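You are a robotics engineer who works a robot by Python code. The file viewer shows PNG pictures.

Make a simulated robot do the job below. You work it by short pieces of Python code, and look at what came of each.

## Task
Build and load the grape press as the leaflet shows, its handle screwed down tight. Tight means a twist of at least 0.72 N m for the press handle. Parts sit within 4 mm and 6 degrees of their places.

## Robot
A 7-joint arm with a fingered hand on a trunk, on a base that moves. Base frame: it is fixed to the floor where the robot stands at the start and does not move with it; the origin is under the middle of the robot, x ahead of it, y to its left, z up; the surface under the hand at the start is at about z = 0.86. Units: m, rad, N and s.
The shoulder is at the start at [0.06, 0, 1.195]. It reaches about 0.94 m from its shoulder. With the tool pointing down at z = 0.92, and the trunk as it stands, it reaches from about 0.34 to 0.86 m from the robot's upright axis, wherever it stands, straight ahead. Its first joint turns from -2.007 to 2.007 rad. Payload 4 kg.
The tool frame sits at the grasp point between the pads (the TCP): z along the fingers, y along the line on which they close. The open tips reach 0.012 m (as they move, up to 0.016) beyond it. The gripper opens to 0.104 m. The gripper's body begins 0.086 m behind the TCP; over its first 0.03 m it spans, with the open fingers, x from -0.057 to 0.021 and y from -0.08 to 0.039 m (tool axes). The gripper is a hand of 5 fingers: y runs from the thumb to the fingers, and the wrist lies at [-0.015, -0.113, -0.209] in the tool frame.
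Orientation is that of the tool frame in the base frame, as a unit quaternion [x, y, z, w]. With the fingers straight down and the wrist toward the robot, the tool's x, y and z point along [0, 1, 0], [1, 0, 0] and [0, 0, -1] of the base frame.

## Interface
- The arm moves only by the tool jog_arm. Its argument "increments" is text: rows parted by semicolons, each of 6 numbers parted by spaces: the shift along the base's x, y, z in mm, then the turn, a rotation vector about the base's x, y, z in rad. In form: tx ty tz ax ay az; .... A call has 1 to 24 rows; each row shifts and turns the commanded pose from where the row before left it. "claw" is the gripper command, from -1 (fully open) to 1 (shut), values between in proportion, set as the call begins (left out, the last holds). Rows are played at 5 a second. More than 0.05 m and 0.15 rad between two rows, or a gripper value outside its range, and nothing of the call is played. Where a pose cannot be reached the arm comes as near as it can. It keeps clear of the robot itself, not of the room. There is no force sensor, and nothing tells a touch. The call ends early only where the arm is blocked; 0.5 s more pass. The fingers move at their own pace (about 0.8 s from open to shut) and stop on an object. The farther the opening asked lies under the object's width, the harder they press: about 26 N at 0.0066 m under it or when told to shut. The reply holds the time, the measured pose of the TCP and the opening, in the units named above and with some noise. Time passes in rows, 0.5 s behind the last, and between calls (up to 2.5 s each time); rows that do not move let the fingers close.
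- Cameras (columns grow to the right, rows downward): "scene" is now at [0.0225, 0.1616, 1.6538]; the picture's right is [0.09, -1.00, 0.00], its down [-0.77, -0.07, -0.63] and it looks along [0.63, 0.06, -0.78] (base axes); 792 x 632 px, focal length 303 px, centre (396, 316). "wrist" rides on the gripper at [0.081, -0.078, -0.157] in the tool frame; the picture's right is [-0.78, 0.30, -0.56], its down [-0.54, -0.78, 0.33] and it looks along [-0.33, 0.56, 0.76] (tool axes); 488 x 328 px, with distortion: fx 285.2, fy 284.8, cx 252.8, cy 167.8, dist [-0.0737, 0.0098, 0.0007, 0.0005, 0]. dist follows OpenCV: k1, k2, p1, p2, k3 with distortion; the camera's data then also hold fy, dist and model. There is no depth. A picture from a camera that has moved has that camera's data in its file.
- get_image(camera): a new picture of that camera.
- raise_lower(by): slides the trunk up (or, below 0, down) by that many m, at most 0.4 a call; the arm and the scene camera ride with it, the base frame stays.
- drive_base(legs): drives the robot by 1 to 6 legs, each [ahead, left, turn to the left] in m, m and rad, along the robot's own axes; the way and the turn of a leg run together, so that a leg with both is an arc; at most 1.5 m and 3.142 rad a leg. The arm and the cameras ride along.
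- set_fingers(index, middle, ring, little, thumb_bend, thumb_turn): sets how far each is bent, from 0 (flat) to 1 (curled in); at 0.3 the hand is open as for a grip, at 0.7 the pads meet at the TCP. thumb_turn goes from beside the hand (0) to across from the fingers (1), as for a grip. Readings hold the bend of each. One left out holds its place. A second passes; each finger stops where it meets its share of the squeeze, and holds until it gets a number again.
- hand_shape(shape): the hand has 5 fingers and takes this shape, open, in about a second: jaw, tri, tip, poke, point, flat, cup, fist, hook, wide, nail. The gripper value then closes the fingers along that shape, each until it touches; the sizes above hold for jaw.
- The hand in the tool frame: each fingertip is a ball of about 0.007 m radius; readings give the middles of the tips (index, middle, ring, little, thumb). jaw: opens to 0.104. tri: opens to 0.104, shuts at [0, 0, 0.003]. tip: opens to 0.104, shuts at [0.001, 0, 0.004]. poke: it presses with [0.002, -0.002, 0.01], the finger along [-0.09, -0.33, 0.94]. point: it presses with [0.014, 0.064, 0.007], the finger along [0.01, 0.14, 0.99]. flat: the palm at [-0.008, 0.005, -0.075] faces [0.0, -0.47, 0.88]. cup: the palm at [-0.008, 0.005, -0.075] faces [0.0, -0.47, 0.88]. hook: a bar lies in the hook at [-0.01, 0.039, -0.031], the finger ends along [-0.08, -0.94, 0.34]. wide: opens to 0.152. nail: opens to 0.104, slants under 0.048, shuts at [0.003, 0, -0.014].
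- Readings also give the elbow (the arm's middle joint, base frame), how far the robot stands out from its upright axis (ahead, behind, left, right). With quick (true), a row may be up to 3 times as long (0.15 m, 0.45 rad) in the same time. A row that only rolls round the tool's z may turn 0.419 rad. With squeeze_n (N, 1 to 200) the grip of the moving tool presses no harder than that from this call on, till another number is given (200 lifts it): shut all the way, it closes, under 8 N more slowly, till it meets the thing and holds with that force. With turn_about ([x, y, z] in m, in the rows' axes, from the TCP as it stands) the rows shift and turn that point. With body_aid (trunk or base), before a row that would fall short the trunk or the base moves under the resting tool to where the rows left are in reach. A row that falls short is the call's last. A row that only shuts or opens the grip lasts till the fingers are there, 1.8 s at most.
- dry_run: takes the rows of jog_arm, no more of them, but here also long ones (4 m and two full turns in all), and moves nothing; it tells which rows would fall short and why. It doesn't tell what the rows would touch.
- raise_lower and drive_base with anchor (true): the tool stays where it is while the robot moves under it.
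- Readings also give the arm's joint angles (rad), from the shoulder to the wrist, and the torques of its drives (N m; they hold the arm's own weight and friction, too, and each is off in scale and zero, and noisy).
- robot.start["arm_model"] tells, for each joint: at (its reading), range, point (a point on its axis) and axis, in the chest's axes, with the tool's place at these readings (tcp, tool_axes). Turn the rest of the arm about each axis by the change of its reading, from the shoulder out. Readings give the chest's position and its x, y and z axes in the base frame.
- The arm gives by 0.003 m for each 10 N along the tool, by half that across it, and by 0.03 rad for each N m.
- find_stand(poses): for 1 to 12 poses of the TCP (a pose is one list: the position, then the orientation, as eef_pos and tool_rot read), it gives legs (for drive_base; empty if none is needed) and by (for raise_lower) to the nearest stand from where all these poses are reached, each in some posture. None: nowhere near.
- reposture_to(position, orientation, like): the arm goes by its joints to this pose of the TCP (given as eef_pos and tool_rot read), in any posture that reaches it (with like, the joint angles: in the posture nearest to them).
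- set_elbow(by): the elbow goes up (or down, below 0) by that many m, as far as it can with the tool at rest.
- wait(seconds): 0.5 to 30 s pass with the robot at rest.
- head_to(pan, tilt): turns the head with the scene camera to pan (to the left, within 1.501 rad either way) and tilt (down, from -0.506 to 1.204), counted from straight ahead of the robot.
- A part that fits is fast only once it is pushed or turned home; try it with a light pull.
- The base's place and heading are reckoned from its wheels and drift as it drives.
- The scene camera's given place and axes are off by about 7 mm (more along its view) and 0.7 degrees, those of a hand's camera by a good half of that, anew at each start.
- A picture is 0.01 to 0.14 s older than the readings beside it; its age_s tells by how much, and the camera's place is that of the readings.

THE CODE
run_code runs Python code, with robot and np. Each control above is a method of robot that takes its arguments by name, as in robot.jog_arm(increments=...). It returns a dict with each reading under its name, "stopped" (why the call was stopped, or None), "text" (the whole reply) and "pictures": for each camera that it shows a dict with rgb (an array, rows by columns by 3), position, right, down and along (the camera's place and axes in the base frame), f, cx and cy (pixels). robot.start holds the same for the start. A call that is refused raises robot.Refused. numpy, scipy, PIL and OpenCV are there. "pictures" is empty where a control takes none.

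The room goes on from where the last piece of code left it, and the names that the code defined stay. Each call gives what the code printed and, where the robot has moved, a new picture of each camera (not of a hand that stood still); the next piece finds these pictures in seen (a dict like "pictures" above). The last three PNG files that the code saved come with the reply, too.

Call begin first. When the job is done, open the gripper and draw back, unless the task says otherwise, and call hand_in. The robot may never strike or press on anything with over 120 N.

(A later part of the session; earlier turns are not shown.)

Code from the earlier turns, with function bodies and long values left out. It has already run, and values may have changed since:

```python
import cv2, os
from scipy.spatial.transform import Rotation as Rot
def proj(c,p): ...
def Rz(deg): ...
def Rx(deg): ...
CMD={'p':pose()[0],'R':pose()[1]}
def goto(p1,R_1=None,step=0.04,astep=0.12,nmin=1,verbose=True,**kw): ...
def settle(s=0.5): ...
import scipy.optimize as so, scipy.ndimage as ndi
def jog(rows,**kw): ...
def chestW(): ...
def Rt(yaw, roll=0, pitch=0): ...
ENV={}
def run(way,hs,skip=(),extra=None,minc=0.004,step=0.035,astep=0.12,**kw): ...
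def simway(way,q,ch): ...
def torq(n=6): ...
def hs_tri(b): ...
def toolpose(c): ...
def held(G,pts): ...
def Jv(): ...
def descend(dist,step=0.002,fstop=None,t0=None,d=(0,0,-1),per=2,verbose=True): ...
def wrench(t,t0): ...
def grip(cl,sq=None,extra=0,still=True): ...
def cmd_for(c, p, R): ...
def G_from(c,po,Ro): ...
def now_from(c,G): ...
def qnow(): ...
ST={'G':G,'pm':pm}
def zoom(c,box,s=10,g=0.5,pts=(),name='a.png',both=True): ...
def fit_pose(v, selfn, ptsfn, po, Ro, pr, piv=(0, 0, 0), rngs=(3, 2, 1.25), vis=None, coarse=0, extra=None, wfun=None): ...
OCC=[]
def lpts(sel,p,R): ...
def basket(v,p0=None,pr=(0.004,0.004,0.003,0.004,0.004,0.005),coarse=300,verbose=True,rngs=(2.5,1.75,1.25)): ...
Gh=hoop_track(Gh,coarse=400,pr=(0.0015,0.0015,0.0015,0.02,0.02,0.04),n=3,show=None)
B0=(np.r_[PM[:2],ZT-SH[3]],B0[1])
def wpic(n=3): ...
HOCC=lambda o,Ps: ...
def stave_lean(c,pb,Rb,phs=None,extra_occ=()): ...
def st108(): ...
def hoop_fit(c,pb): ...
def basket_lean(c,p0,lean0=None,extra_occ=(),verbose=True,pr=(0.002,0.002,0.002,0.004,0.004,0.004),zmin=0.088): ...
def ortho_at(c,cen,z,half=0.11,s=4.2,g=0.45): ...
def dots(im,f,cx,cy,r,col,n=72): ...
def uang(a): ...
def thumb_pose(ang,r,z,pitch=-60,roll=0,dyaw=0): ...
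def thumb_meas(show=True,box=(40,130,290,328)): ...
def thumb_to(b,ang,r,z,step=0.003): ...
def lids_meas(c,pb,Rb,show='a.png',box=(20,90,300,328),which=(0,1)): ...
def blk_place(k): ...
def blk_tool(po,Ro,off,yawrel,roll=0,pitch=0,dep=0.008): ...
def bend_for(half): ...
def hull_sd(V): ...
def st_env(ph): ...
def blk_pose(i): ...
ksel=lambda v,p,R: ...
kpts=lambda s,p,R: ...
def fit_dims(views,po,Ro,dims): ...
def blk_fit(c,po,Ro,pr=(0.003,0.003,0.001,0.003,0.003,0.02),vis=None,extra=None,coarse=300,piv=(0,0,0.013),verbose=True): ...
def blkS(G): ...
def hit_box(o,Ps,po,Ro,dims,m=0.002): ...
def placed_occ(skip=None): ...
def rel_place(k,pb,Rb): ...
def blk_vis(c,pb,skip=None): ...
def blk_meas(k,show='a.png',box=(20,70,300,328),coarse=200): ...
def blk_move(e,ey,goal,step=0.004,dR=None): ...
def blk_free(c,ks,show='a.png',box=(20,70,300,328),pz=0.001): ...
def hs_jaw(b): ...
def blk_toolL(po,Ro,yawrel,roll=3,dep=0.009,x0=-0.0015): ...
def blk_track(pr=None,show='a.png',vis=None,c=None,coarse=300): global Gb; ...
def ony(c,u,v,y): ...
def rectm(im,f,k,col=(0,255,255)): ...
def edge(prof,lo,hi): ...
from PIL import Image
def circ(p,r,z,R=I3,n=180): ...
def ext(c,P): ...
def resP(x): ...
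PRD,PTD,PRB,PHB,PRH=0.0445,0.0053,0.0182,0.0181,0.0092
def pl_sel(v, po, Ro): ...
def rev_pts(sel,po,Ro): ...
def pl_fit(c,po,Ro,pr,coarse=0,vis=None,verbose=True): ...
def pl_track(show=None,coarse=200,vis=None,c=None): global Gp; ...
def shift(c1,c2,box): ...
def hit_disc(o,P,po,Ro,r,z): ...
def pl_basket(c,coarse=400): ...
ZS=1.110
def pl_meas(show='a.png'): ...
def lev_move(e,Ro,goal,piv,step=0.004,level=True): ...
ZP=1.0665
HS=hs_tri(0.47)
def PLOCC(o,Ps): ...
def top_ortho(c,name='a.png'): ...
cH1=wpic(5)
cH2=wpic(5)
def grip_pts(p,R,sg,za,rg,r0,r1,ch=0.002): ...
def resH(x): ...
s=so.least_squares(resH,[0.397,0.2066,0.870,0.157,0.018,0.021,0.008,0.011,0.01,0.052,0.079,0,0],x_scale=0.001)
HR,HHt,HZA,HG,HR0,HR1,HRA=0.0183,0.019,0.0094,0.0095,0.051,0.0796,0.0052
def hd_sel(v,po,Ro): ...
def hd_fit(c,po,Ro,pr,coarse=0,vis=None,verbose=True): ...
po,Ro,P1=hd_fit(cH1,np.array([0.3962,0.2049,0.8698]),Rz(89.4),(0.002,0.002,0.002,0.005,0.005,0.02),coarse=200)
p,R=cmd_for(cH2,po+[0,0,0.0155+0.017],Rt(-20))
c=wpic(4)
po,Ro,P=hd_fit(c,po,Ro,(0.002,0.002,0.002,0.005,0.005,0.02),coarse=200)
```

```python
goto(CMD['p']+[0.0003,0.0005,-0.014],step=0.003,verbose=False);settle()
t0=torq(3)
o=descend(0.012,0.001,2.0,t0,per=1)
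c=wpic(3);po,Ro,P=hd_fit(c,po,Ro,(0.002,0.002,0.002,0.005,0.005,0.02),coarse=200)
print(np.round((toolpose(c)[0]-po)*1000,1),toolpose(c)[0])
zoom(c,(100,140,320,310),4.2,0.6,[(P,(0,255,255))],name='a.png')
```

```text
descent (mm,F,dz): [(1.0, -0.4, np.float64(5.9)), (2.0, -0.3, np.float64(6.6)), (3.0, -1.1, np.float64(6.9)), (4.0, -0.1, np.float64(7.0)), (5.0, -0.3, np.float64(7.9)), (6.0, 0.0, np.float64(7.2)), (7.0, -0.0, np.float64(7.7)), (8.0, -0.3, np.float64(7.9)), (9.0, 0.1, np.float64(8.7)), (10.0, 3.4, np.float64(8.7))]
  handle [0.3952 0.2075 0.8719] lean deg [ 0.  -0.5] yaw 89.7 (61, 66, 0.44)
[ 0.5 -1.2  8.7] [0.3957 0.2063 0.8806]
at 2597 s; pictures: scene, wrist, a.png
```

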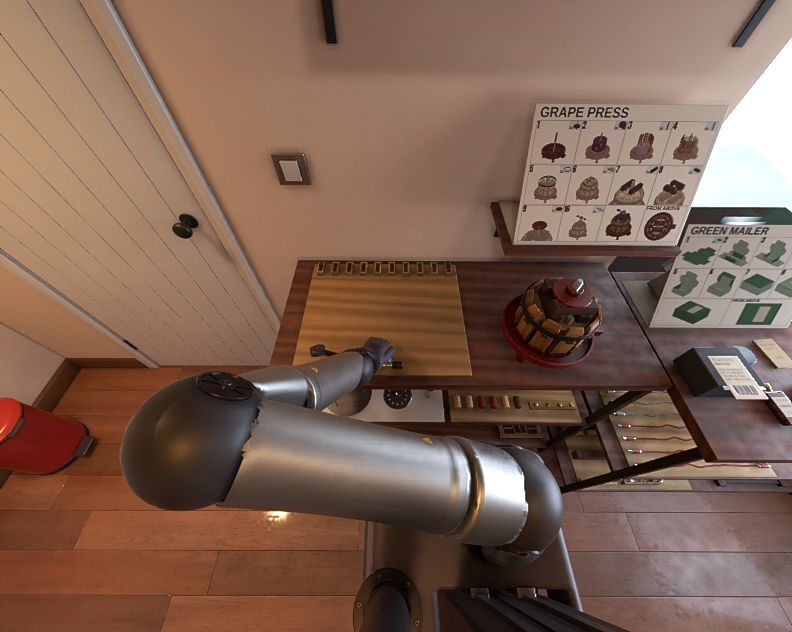

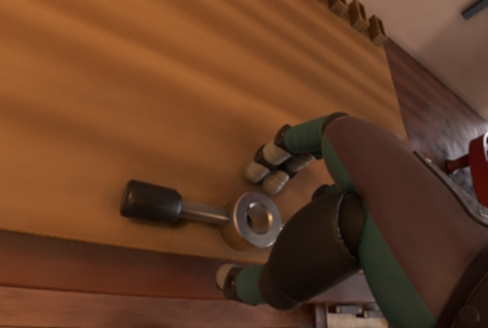

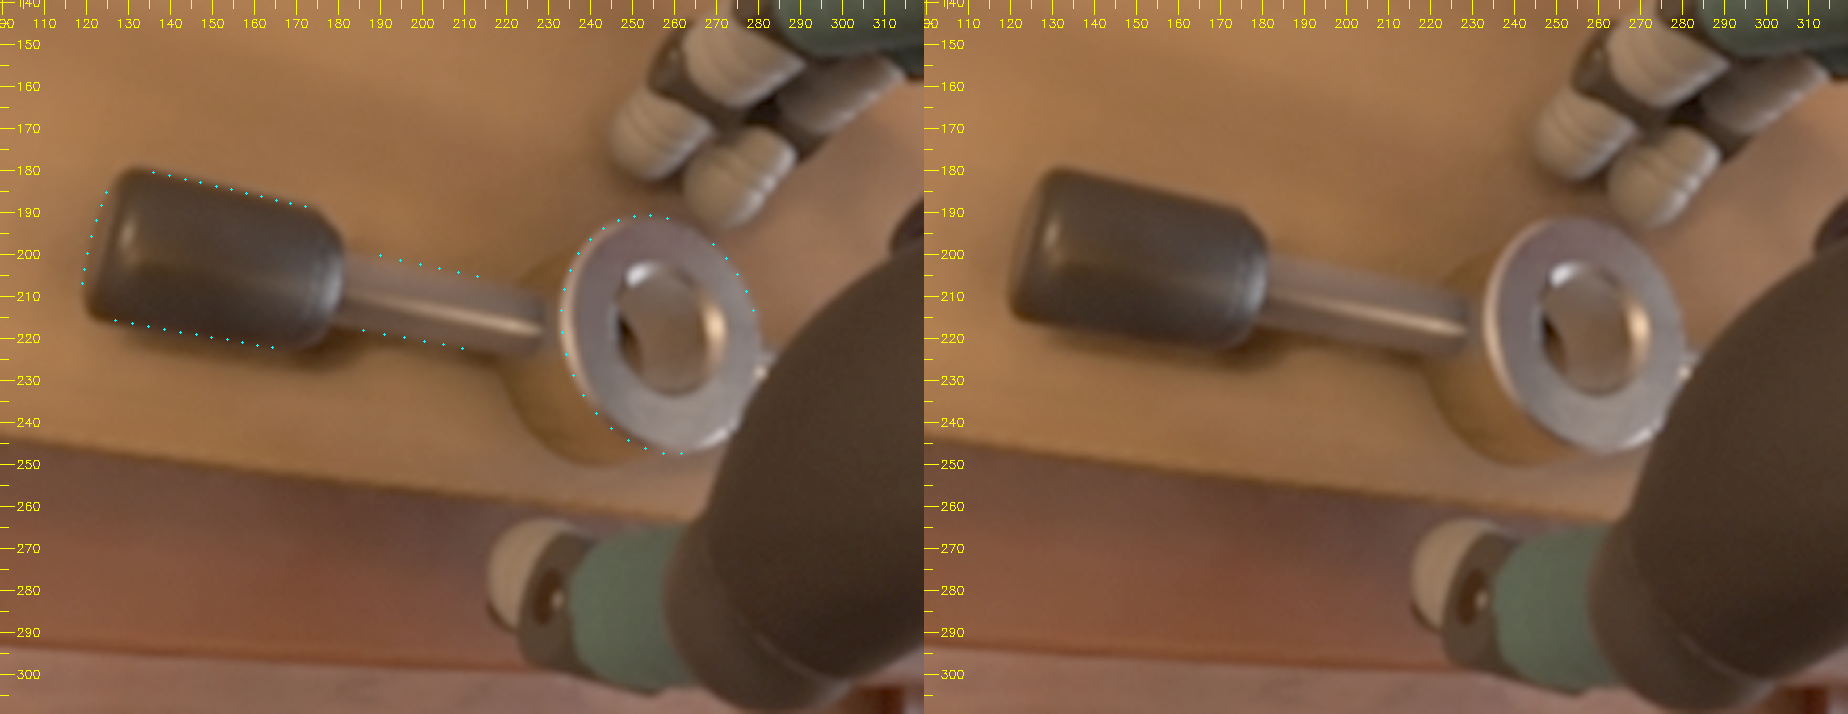

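```python
cH3=c
def resH3(x):
    p=np.r_[x[:2],0.8697];R=Rz(np.degrees(x[2]*10));H,za,rg,r1=x[3:7]
    o=list(ext(cH3,circ(p,HR,H-0.001))[[0,2,3]]-[233,190.8,247.3])
    o+=list(ext(cH3,circ(p,HR,0.001))[[0,3]]-[219.3,250.2])
    o+=list(ext(cH3,grip_pts(p,R,1,za,rg,HR0,r1))-[119.5,181.5,179,222.5])
    o+=[(rg-HG)/0.0005,(r1-HR1)/0.0005]
    return np.array(o)
s=so.least_squares(resH3,[0.3957,0.2063,0.156,0.019,0.01,HG,HR1],x_scale=0.001);print(np.round(s.x*1000,1),np.round(s.fun,1))
jog([[0,0,2.25,0,0,0]]*2);settle()
grip(0.15,sq=12);grip(0.55,sq=12)
print(np.round(wrench(torq(3),t0),1))
cH4=wpic(4)
goto(CMD['p']+[0,0,0.02],step=0.003,verbose=False);settle()
print(np.round(wrench(torq(3),t0),1))
c=wpic(4)
zoom(c,(100,140,320,310),4.2,0.6,[],name='a.png')
print('grip end',shift(cH4,c,(115,180,190,230)),'hub',shift(cH4,c,(240,205,272,240)))
```

```text
[396.1 206.2 156.6  19.8  10.6   9.6  79.9] [-0.2 -0.5 -0.  -0.2  0.5  0.5 -0.2  0.1 -0.   0.3  0.5]
grip w 0.0441 [0.53, 0.54, 0.95, 0.96, 0.53, 1.0] [[8.7, 28.5, 4.1], [-9.1, 28.9, 2.9], [-25.0, -7.7, -54.9], [-36.2, -7.5, -60.9], [-0.1, -29.7, 3.0]]
grip w 0.0286 [0.59, 0.6, 1.0, 1.0, 0.59, 1.0] [[8.7, 21.2, 4.2], [-8.1, 20.6, 4.7], [-25.1, -6.0, -65.1], [-36.6, -6.5, -70.2], [0.0, -22.0, 3.2]]
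[-0.4 -0.  -1.8]
[-0.7 -0.2 -1.2]
grip end [ 0.43 -2.34] hub [-0.53  0.12]
at 2608 s; pictures: scene, wrist, a.png
```

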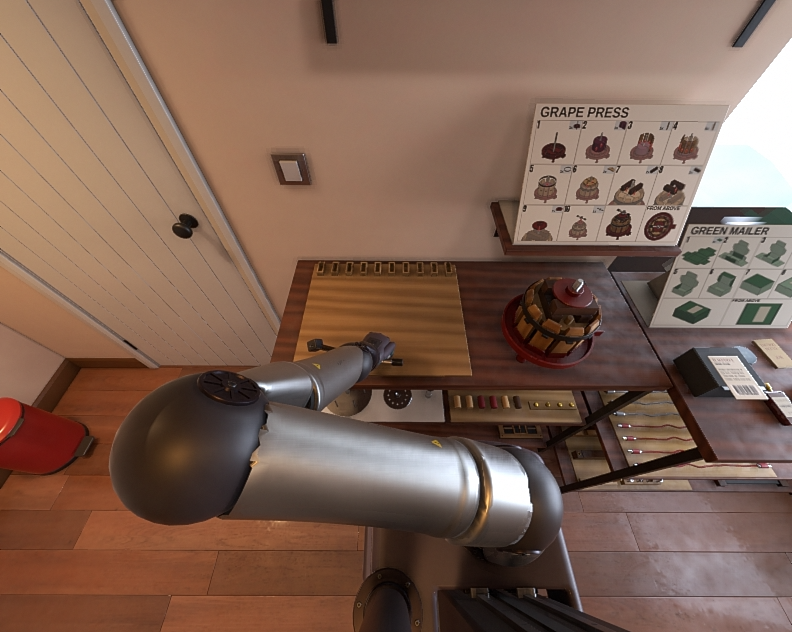

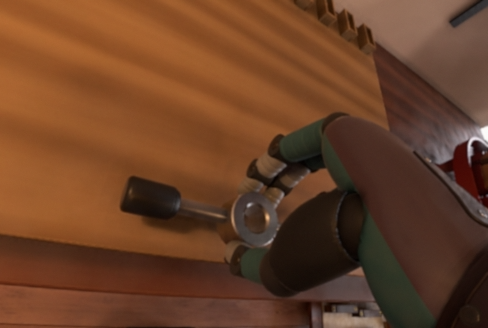

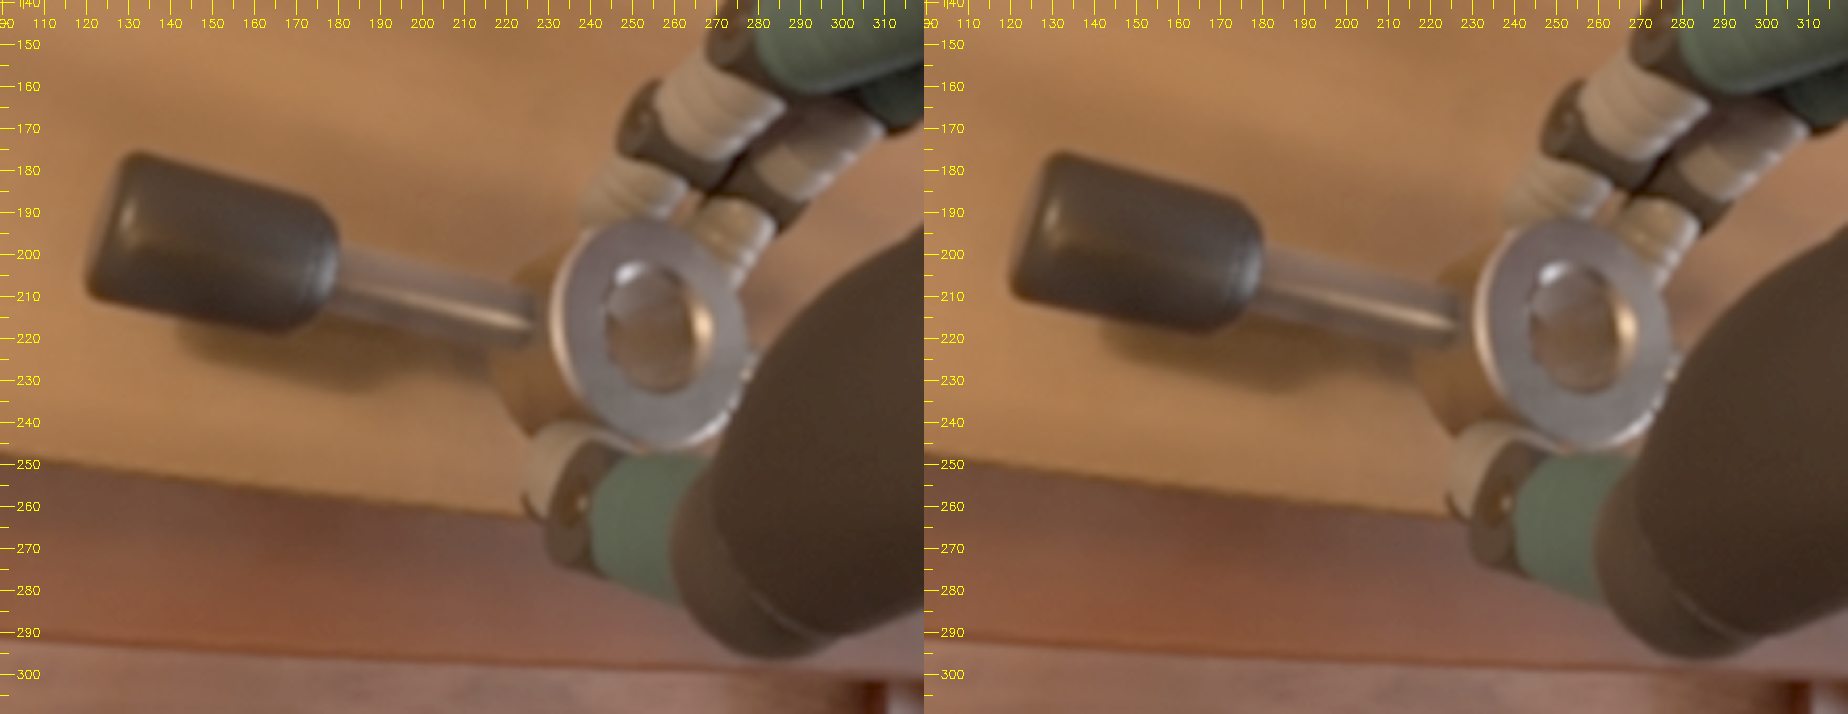

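```python
HHt,HZA=0.0200,0.0104
def hd_track(show=None,coarse=300,vis=None,c=None,pr=(0.0012,0.0012,0.0012,0.03,0.03,0.03)):
    global Gh
    c=wpic(4) if c is None else c
    po,Ro=now_from(c,Gh);po,Ro,P=hd_fit(c,po,Ro,pr,coarse=coarse,vis=vis)
    G=G_from(c,po,Ro);x=G[1].apply([1,0,0]);print('   in hand',np.round(G[0]*1000,1),'axis',np.round(np.degrees(G[1].apply([0,0,1])[:2]),1),'arm dir %.1f'%np.degrees(np.arctan2(x[1],x[0])));ST['po'],ST['Ro'],ST['Ph']=po,Ro,P
    if show: zoom(c,(100,140,320,310),4.2,0.6,[(P,(0,255,255))],name=show)
    return c,G
pt,Rt_=toolpose(c);Gh=G_from(c,pt+[0,0,-0.0152],Rz(89))
_,G1=hd_track(c=c);settle(3);_,G2=hd_track();settle(3);_,G3=hd_track(show='a.png')
print(np.round(np.degrees(Rt_.apply([0,0,-1])[:2]),1))
qs=np.array([-0.4,0.65,-1.12,1.61,0.01,0.86,1.03]);pp=[0.4925,-0.2785,1.125]
for ys in ([-90,-60,-30,0,30,60],[-90,-110,-130,-150,-170]):
    for s in simway([(pp,Rt(y)) for y in ys],qs,chestW())[0]:print(s)
    print()
```

```text
handle [0.3962 0.2074 0.889 ] lean deg [-2.5 -2.7] yaw 88.1 (47, 50, 0.65)
   in hand [ 0.3  0.8 14.8] axis [-2.9 -1.5] arm dir -17.6
  handle [0.3962 0.209  0.8884] lean deg [-0.3 -4.8] yaw 90.0 (47, 49, 0.28)
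   in hand [ 1.7  0.3 15.4] axis [-4.2  1.3] arm dir -19.5
  handle [0.3962 0.2089 0.8883] lean deg [-0.2 -4.8] yaw 90.0 (47, 49, 0.29)
   in hand [ 1.7  0.3 15.5] axis [-4.1  1.4] arm dir -19.5
[-0.2 -0.4]
[0] amp 1.7 mg 0.75 q6min 0.47 e 0.000 q [-0.18  0.44 -0.83  1.79  0.02  0.47  0.52]
[1] amp 2.9 mg 0.63 q6min 0.38 e 0.000 q [ 0.44  0.32 -0.23  1.81  0.36  0.39 -0.4 ]
[2] amp 2.5 mg 0.63 q6min 0.41 e 0.000 q [ 0.84  0.39  0.11  1.7   0.65  0.65 -1.19]
[3] amp 0.9 mg 0.72 q6min 0.70 e 0.000 q [ 0.96  0.54  0.22  1.5   0.61  1.02 -1.6 ]
[4] amp 1.0 mg 0.63 q6min 1.07 e 0.000 q [ 0.96  0.7   0.29  1.24  0.46  1.38 -1.89]

[0] amp 0.9 mg 0.96 q6min 0.83 e 0.000 q [-0.35  0.82 -1.14  1.51  0.11  1.05  1.3 ]
[1] amp 1.0 mg 0.67 q6min 1.11 e 0.000 q [-0.27  0.93 -1.17  1.34  0.19  1.33  1.54]
[2] amp 1.0 mg 0.40 q6min 1.39 e 0.000 q [-0.17  1.02 -1.18  1.17  0.28  1.61  1.78]
[3] amp 0.9 mg 0.15 q6min 1.66 e 0.000 q [-0.04  1.09 -1.17  1.    0.39  1.86  2.05]
at 2614 s; pictures: scene, wrist, a.png
```

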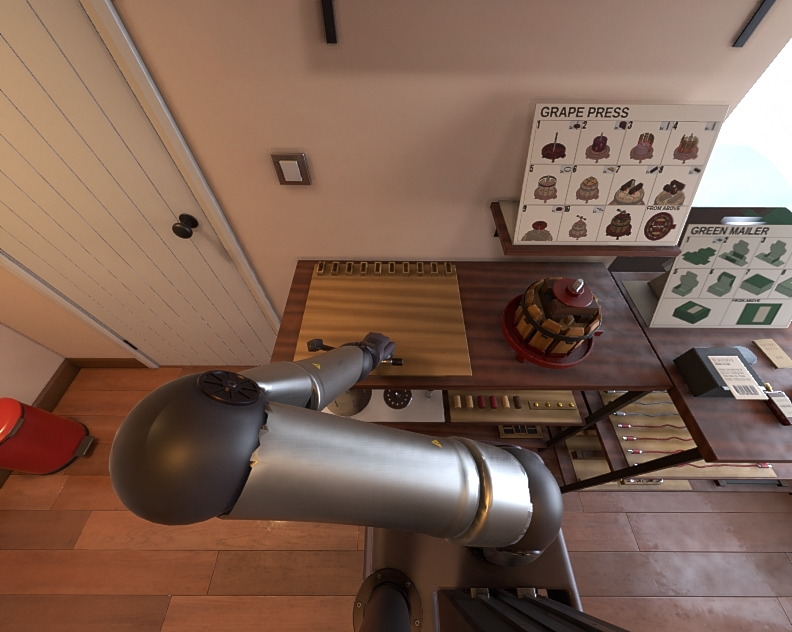

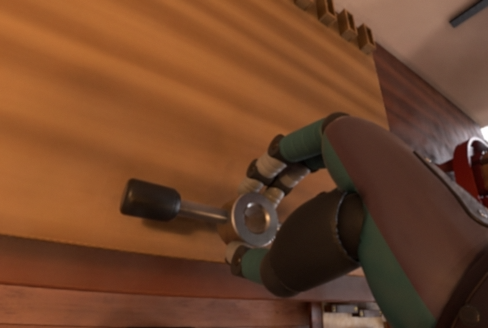

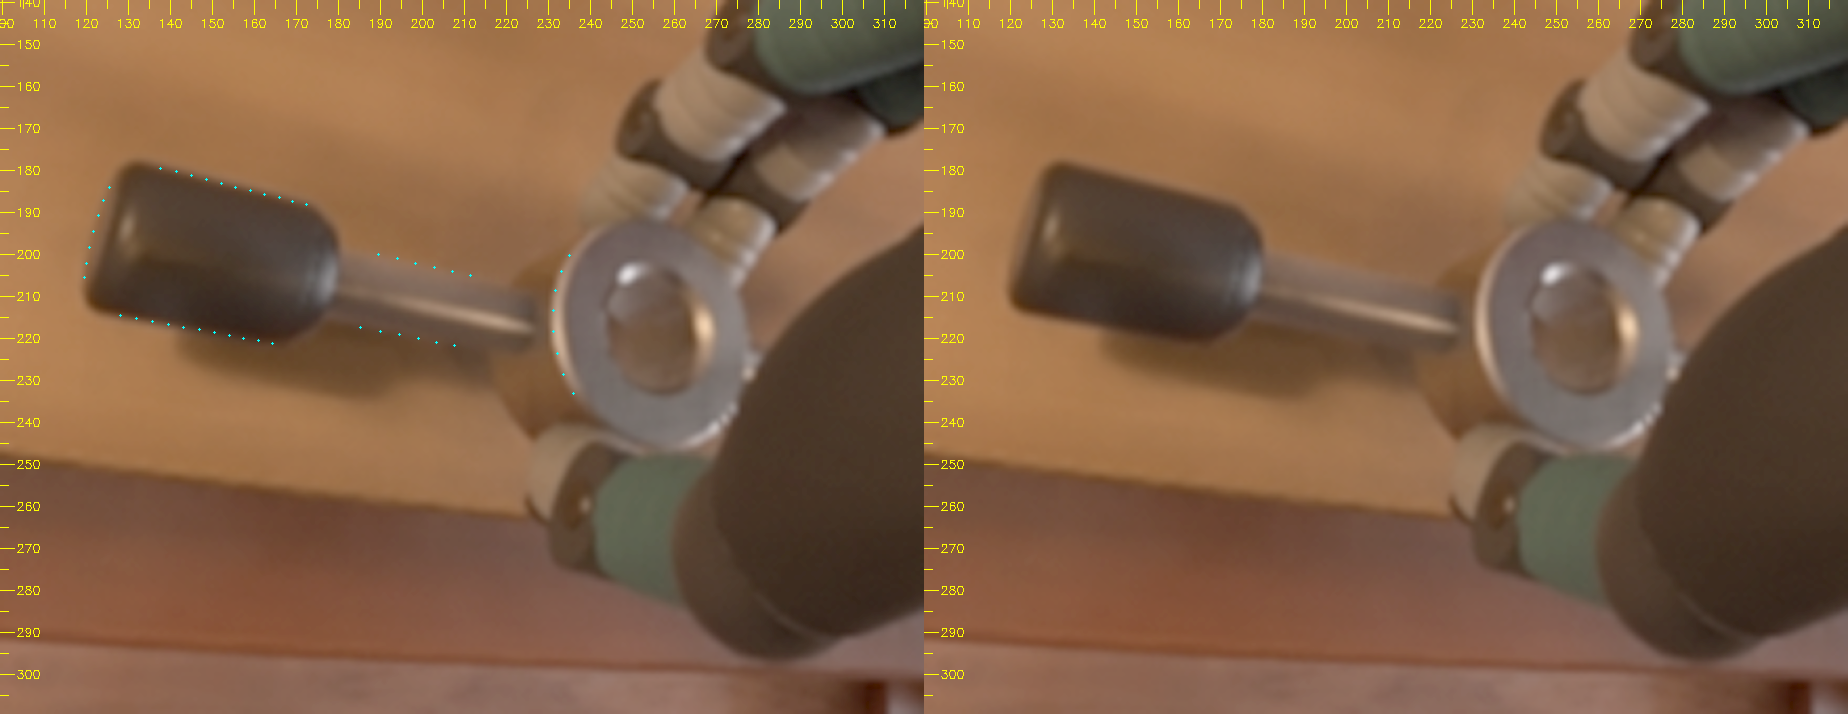

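```python
def nomask(c): return {k:v for k,v in c.items() if k!='raw'}
THP=np.array([[279,215],[300,200],[488,200],[488,328],[215,328],[222,243],[238,237],[250,244],[266,246],[273,232]],np.float32)
def hd_vis(c):
    def f(Ps):
        uv=proj(c,Ps);return np.array([cv2.pointPolygonTest(THP,(float(u),float(v)),True)<-1.5 for u,v in uv])
    return f
def hd_track(show=None,coarse=300,c=None,pr=(0.0012,0.0012,0.0012,0.03,0.03,0.03),verbose=True):
    c=wpic(4) if c is None else c
    po,Ro=now_from(c,Gh);po,Ro,P=hd_fit(nomask(c),po,Ro,pr,coarse=coarse,vis=hd_vis(c),verbose=verbose)
    G=G_from(c,po,Ro);x=G[1].apply([1,0,0]);print('   in hand',np.round(G[0]*1000,1),'axis',np.round(np.degrees(G[1].apply([0,0,1])[:2]),1),'arm dir %.1f'%np.degrees(np.arctan2(x[1],x[0])));ST['po'],ST['Ro'],ST['Ph']=po,Ro,P
    if show: zoom(c,(100,140,320,310),4.2,0.6,[(P,(0,255,255))],name=show)
    return c,G
Gh=G3
_,G4=hd_track(c=cH4);_,G5=hd_track();_,G6=hd_track(show='a.png')
way=[([0.43,0.19,0.97],Rt(-25)),([0.52,0.08,1.08],Rt(-25)),([0.54,-0.05,1.16],Rt(-15)),([0.50,-0.19,1.17],Rt(10))]
for s in simway([(CMD['p'],CMD['R'])]+way+[([0.4925,-0.2785,1.145],Rt(20)),([0.4925,-0.2785,1.12],Rt(20))]+[([0.4925,-0.2785,1.12],Rt(y)) for y in (-10,-40,-70,-100,-125)],qnow(),chestW())[0]:print(s)
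```

```text
handle [0.3972 0.2073 0.8705] lean deg [-1.5 -2.1] yaw 89.7 (59, 62, 0.49)
   in hand [ 1.4  0.7 13.5] axis [-2.2 -0.7] arm dir -19.2
  handle [0.3964 0.2089 0.8911] lean deg [-4.3 -3.7] yaw 89.9 (58, 62, 0.42)
   in hand [ 1.7  0.5 12.7] axis [-4.5 -2.8] arm dir -19.4
  handle [0.3964 0.2089 0.8912] lean deg [-4.3 -3.7] yaw 90.0 (59, 62, 0.39)
   in hand [ 1.7  0.5 12.6] axis [-4.5 -2.8] arm dir -19.5
[0] amp 0.7 mg 0.45 q6min 0.07 e 0.000 q [-1.49  0.79 -0.94  2.12  0.04  0.24  1.19]
[1] amp 1.3 mg 0.49 q6min 0.24 e 0.000 q [-1.09  0.46 -0.95  1.99 -0.12  0.37  0.83]
[2] amp 1.7 mg 0.52 q6min 0.36 e 0.000 q [-0.47  0.2  -0.65  1.88  0.1   0.45  0.06]
[3] amp 1.8 mg 0.49 q6min 0.45 e 0.000 q [ 0.23  0.26 -0.44  1.76  0.81  0.83 -1.28]
[4] amp 1.0 mg 0.60 q6min 0.86 e 0.000 q [ 0.48  0.48 -0.43  1.55  0.93  1.08 -1.62]
[5] amp 0.7 mg 0.81 q6min 1.04 e 0.000 q [ 0.49  0.52 -0.41  1.58  0.96  1.04 -1.68]
[6] amp 1.1 mg 0.72 q6min 0.66 e 0.000 q [ 0.3   0.41 -0.53  1.76  0.95  0.66 -1.23]
[7] amp 2.2 mg 0.71 q6min 0.44 e 0.000 q [-0.12  0.44 -0.88  1.83  0.69  0.44 -0.44]
[8] amp 2.2 mg 0.78 q6min 0.44 e 0.000 q [-0.46  0.76 -1.31  1.76  0.6   0.62  0.27]
[9] amp 1.0 mg 0.90 q6min 0.66 e 0.000 q [-0.47  1.05 -1.48  1.59  0.59  1.    0.83]
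[10] amp 0.9 mg 0.65 q6min 1.05 e 0.000 q [-0.37  1.18 -1.53  1.39  0.58  1.36  1.22]
at 2614 s; pictures: a.png
```

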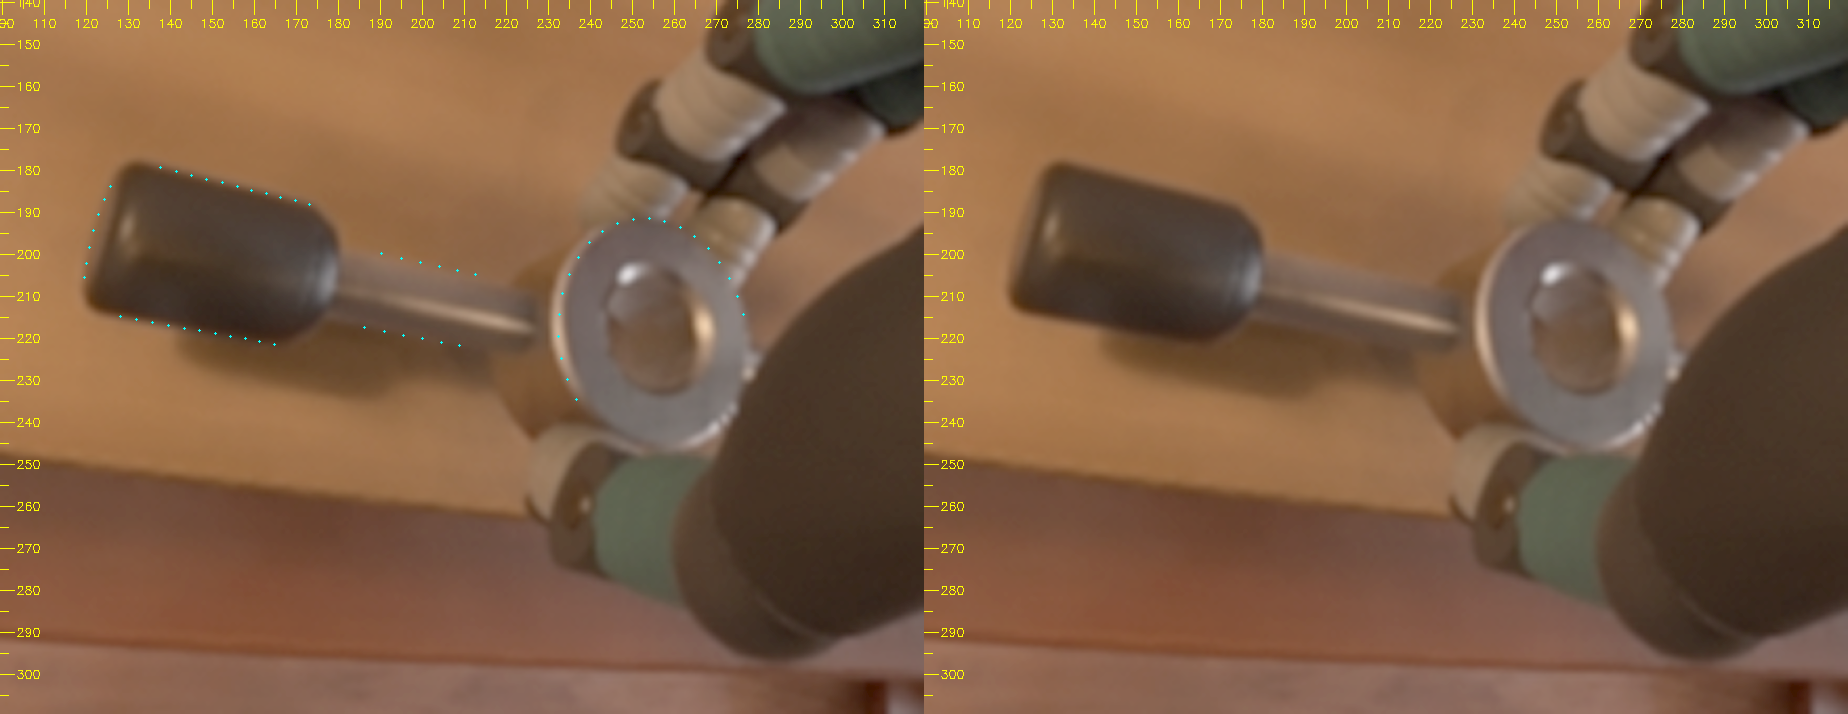

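```python
c=wpic(3);pt,Rt_=toolpose(c)
Rh=Rot.from_rotvec([np.radians(3.3),0,0])*Rz(90.0)
print(np.degrees(Rh.apply([0,0,1])[:2]))
Gh=(np.array([0.0013,0.0004,0.0150]),Rt_.inv()*Rh)
po,Ro=now_from(c,Gh);P=lpts(hd_sel(c,po,Ro),po,Ro)[0]
zoom(c,(100,140,320,310),4.2,0.6,[(P,(0,255,255)),(circ(po,HR,0.0005,Ro,n=36),(255,255,0)),(circ(po,0.010,HHt,Ro,n=18),(0,255,0))],name='b.png')
hdS=[[x,0,HZA,0.0098] for x in (-0.07,-0.06,0.06,0.07)]+[[x,0,HZA,0.0055] for x in (-0.045,-0.035,-0.025,0.025,0.035,0.045)]+[[0.011*np.cos(a),0.011*np.sin(a),0.008,0.008] for a in np.arange(8)*np.pi/4]
EX=held(Gh,hdS);del ENV['handle'];HS=hs_tri(0.59)
goto(CMD['p']+[0,0,0.02],step=0.005,verbose=False)
run(way[:2],HS,extra=EX,step=0.015,astep=0.05);settle();hd_track()
run(way[2:],HS,extra=EX,step=0.015,astep=0.05);settle();c,_=hd_track(show='a.png')
```

```text
[ 0.     -3.2982]
clearance: {} ik err 0.0000 margin 0.42 minq6 0.09 q [-1.04  0.43 -0.88  1.99 -0.23  0.37  0.92]
 cmd [0.52 0.08 1.08] err mm [ 1.3 -3.2  5.6] deg [ 0.1 -0.3  0.5] w 0.0286 q [-1.09  0.43 -0.95  1.99 -0.16  0.37  0.83]
  handle [0.5227 0.0774 1.0727] lean deg [-1.6 -3.1] yaw 85.1 (56, 62, 0.38)
   in hand [ 0.8  0.6 13.9] axis [-3.2  0.1] arm dir -19.5
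clearance: {} ik err 0.0000 margin 0.49 minq6 0.37 q [ 0.2   0.26 -0.47  1.76  0.81  0.83 -1.28]
 cmd [ 0.5  -0.19  1.17] err mm [ 1.  -2.8  6.8] deg [ 0.3 -0.   0.5] w 0.0287 q [ 0.21  0.26 -0.47  1.74  0.81  0.86 -1.27]
  handle [ 0.5025 -0.1931  1.162 ] lean deg [-1.   1.9] yaw 118.7 (53, 62, 0.22)
   in hand [-0.6  1.4 15.5] axis [ 2.2 -0.5] arm dir -18.3
at 2626 s; pictures: scene, wrist, b.png, a.png
```

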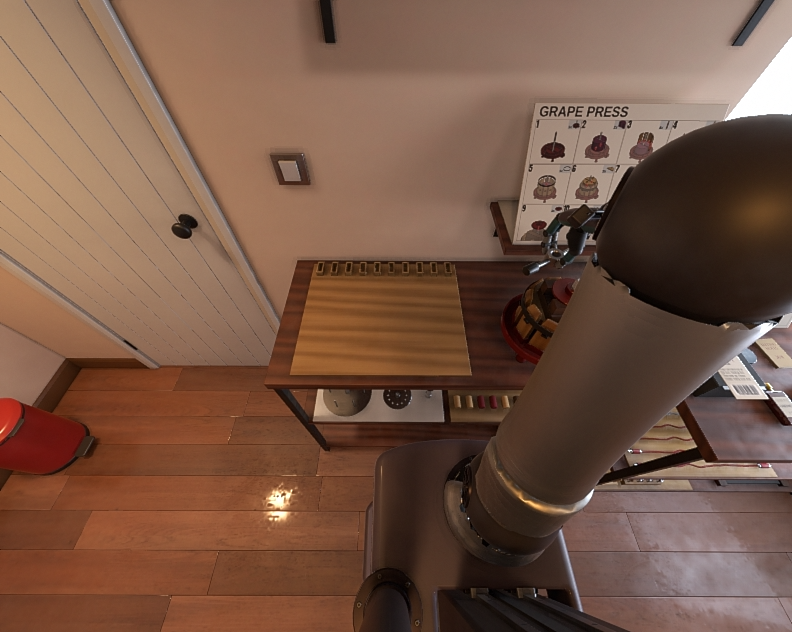

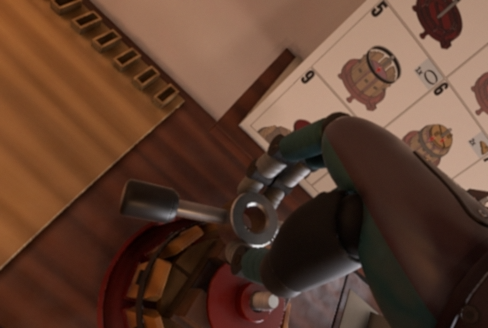

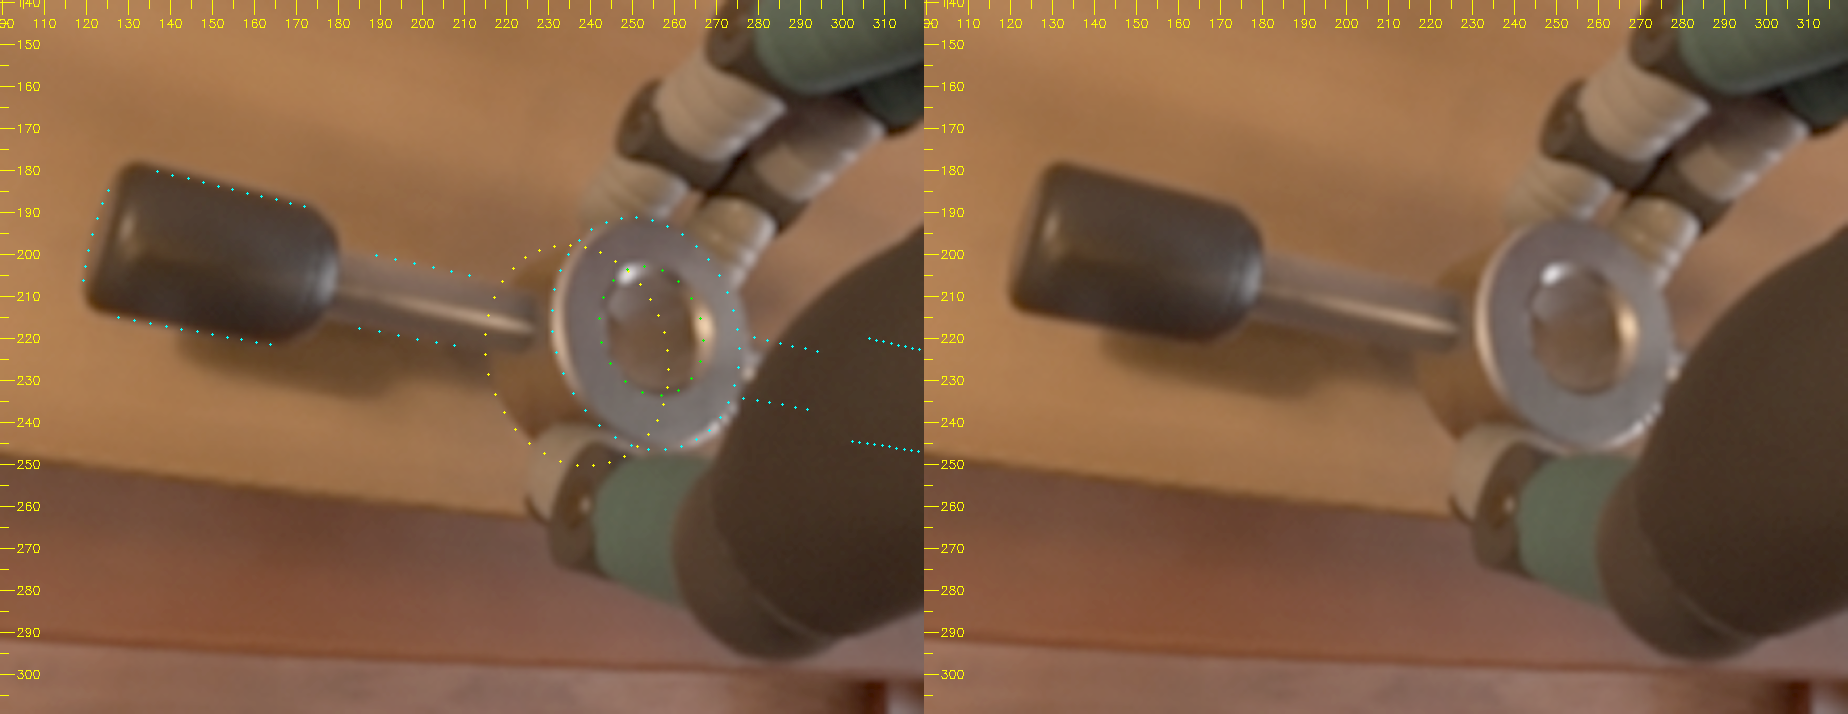

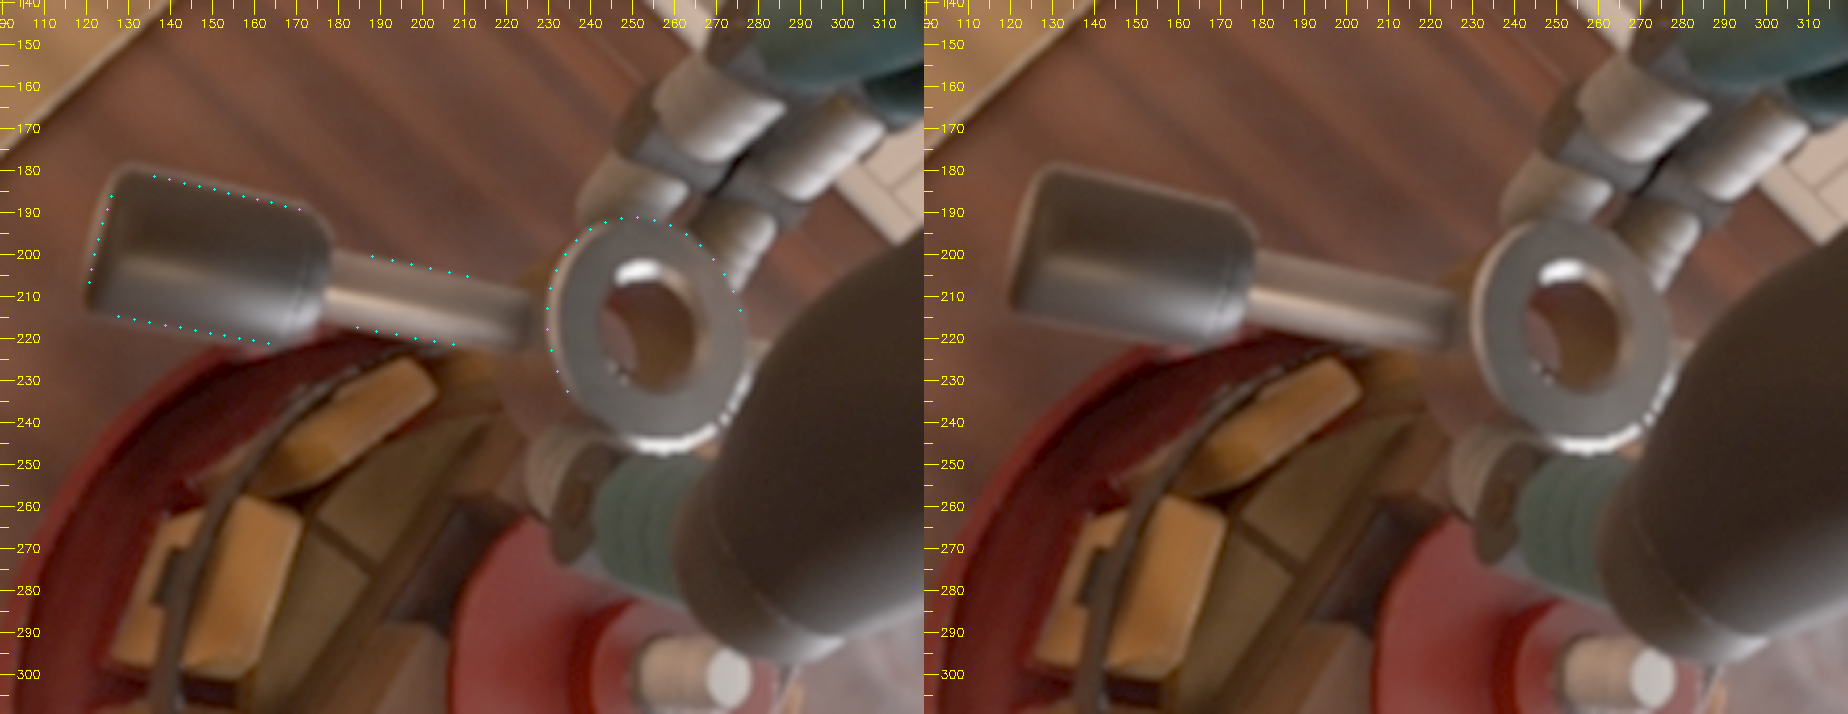

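```python
x=Gh[1].apply([1,0,0]);ad=np.degrees(np.arctan2(x[1],x[0]));print(ad)
Gh=(np.array([0.0003,0.0008,0.0152]),Rz(-18.8)*Rx(180))
def hit_handle(o,Ps,po,Ro):
    s=np.linspace(0.004,0.7,150)[None,:,None];Q=Ps[:,None,:]+(o-Ps)[:,None,:]*s;Q=(Q-po)@Ro.as_matrix()
    rr=np.hypot(Q[...,1],Q[...,2]-HZA);ax=np.abs(Q[...,0])
    return (((ax<HR1+0.003)&(rr<np.where(ax>HR0-0.003,HG+0.003,HRA+0.003)))|((np.hypot(Q[...,0],Q[...,1])<HR+0.003)&(Q[...,2]>-0.002)&(Q[...,2]<HHt+0.002))).any(1)
def hd_basket(c,po,Ro,coarse=400,pr=(0.003,0.003,0.002,0.003,0.003,0.004),verbose=True):
    OCC[:]=[HOCC,PLOCC,lambda o,Ps: hit_handle(o,Ps,po,Ro)]+placed_occ()
    pb,Rb,Ps=basket(c,ST['pb'],pr=pr,coarse=coarse,verbose=verbose);ST['pb']=pb;ST['Rb']=Rb;OCC[:]=[HOCC,PLOCC]+placed_occ()
    return pb,Rb,Ps
def hd_meas(show='a.png',coarse=400,free=True):
    c=wpic(4);po,Ro=now_from(c,Gh);pb,Rb,Ps=hd_basket(c,po,Ro,coarse);tip=pb+[0,0,ZS-B0[0][2]]
    s='  hub-tip mm %s lean %s'%(np.round((po-tip)*1000,1),np.round(np.degrees(Ro.apply([0,0,1])[:2]),1));P=lpts(hd_sel(c,po,Ro),po,Ro)[0]
    if free:
        pf,Rf,P=hd_fit(nomask(c),po,Ro,(0.0012,0.0012,0.0012,0.03,0.03,0.04),coarse=300,vis=hd_vis(c),verbose=False);x=Rf.apply([1,0,0]);x0=Ro.apply([1,0,0])
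        s+=' | free %s %s slip %.1f'%(np.round((pf-tip)*1000,1),np.round(np.degrees(Rf.apply([0,0,1])[:2]),1),np.degrees(np.arctan2(np.cross(x0,x)[2],x0@x)));ST['pf'],ST['Rf']=pf,Rf
    print(s)
    if show: zoom(c,(70,130,300,328),4.0,0.6,[(Ps,(0,255,0)),(P,(255,255,0)),(circ(tip,0.0048,0,n=16),(0,255,255)),(circ(pb+[0,0,ZP-B0[0][2]],PRD,PTD,n=48),(0,255,255))],name=show)
    ST['c']=c;return po-tip,Ro
EX=held(Gh,hdS)
run([([0.4925,-0.2755,1.150],Rt(20))],HS,extra=EX,step=0.01,astep=0.04);settle()
e,Ro=hd_meas()
```

```text
-19.500825333784075
clearance: {} ik err 0.0000 margin 0.57 minq6 0.83 q [ 0.46  0.47 -0.44  1.56  0.92  1.08 -1.61]
 cmd [ 0.4925 -0.2755  1.15  ] err mm [ 0.7 -4.1  6.5] deg [0.3 0.2 0.4] w 0.0287 q [ 0.44  0.48 -0.48  1.53  0.93  1.13 -1.61]
  basket shift mm [-0.6  1.5  0.8] rot [ 0.02  0.01 -0.2 ] (286, 476, 0.43)
  hub-tip mm [ 1.3 -1.  31.5] lean [ 0.1 -0.3] | free [ 2.3 -2.2 31.5] [-0.6  2.5] slip -1.4
at 2629 s; pictures: scene, wrist, a.png
```

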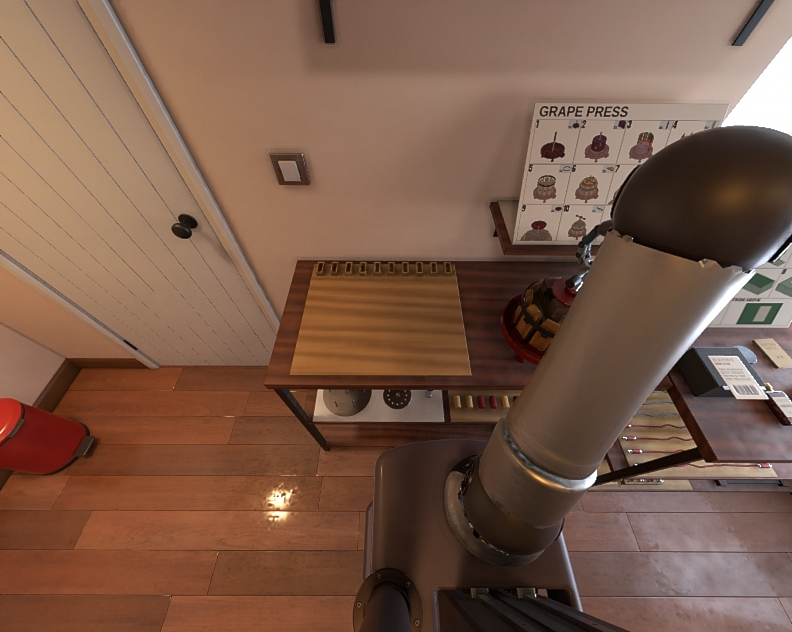

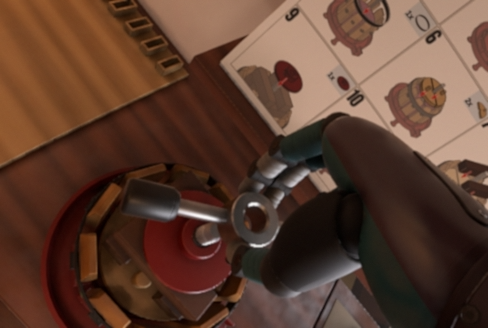

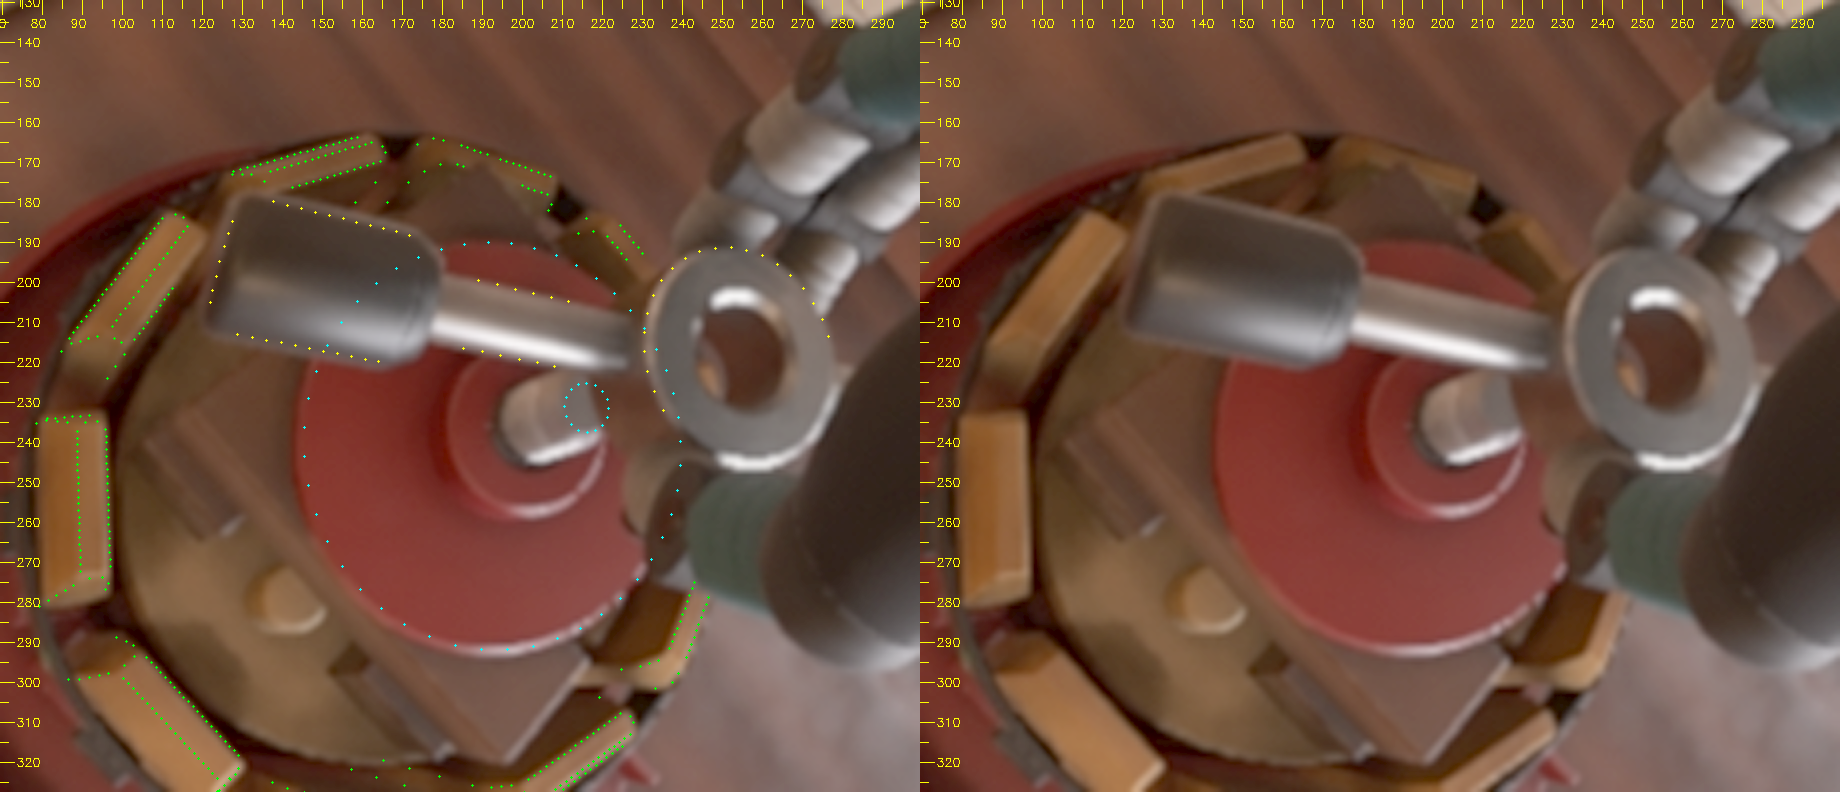

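```python
c=wpic(8);cH5=c
def crop(c,box,s,g=0.6):
    x0,y0,x1,y1=box;im=np.asarray(c['rgb'],np.float32)[y0:y1,x0:x1];im=cv2.resize(im,None,fx=s,fy=s,interpolation=cv2.INTER_CUBIC);im=(255*np.clip(im/255,0,1)**g).astype(np.uint8)
    for x in range((x0+9)//10*10,x1,10): cv2.line(im,(int((x-x0+0.5)*s),0),(int((x-x0+0.5)*s),10),(255,255,0),1);cv2.putText(im,str(x),(int((x-x0+0.5)*s)-14,24),0,0.45,(255,255,0),1)
    for y in range((y0+9)//10*10,y1,10): cv2.line(im,(0,int((y-y0+0.5)*s)),(10,int((y-y0+0.5)*s)),(255,255,0),1);cv2.putText(im,str(y),(12,int((y-y0+0.5)*s)+4),0,0.45,(255,255,0),1)
    return im
Image.fromarray(np.vstack([crop(cH3,(110,170,290,256),9),crop(cH5,(110,170,290,256),9)])).save('a.png')
```

```text
at 2629 s; pictures: a.png
```

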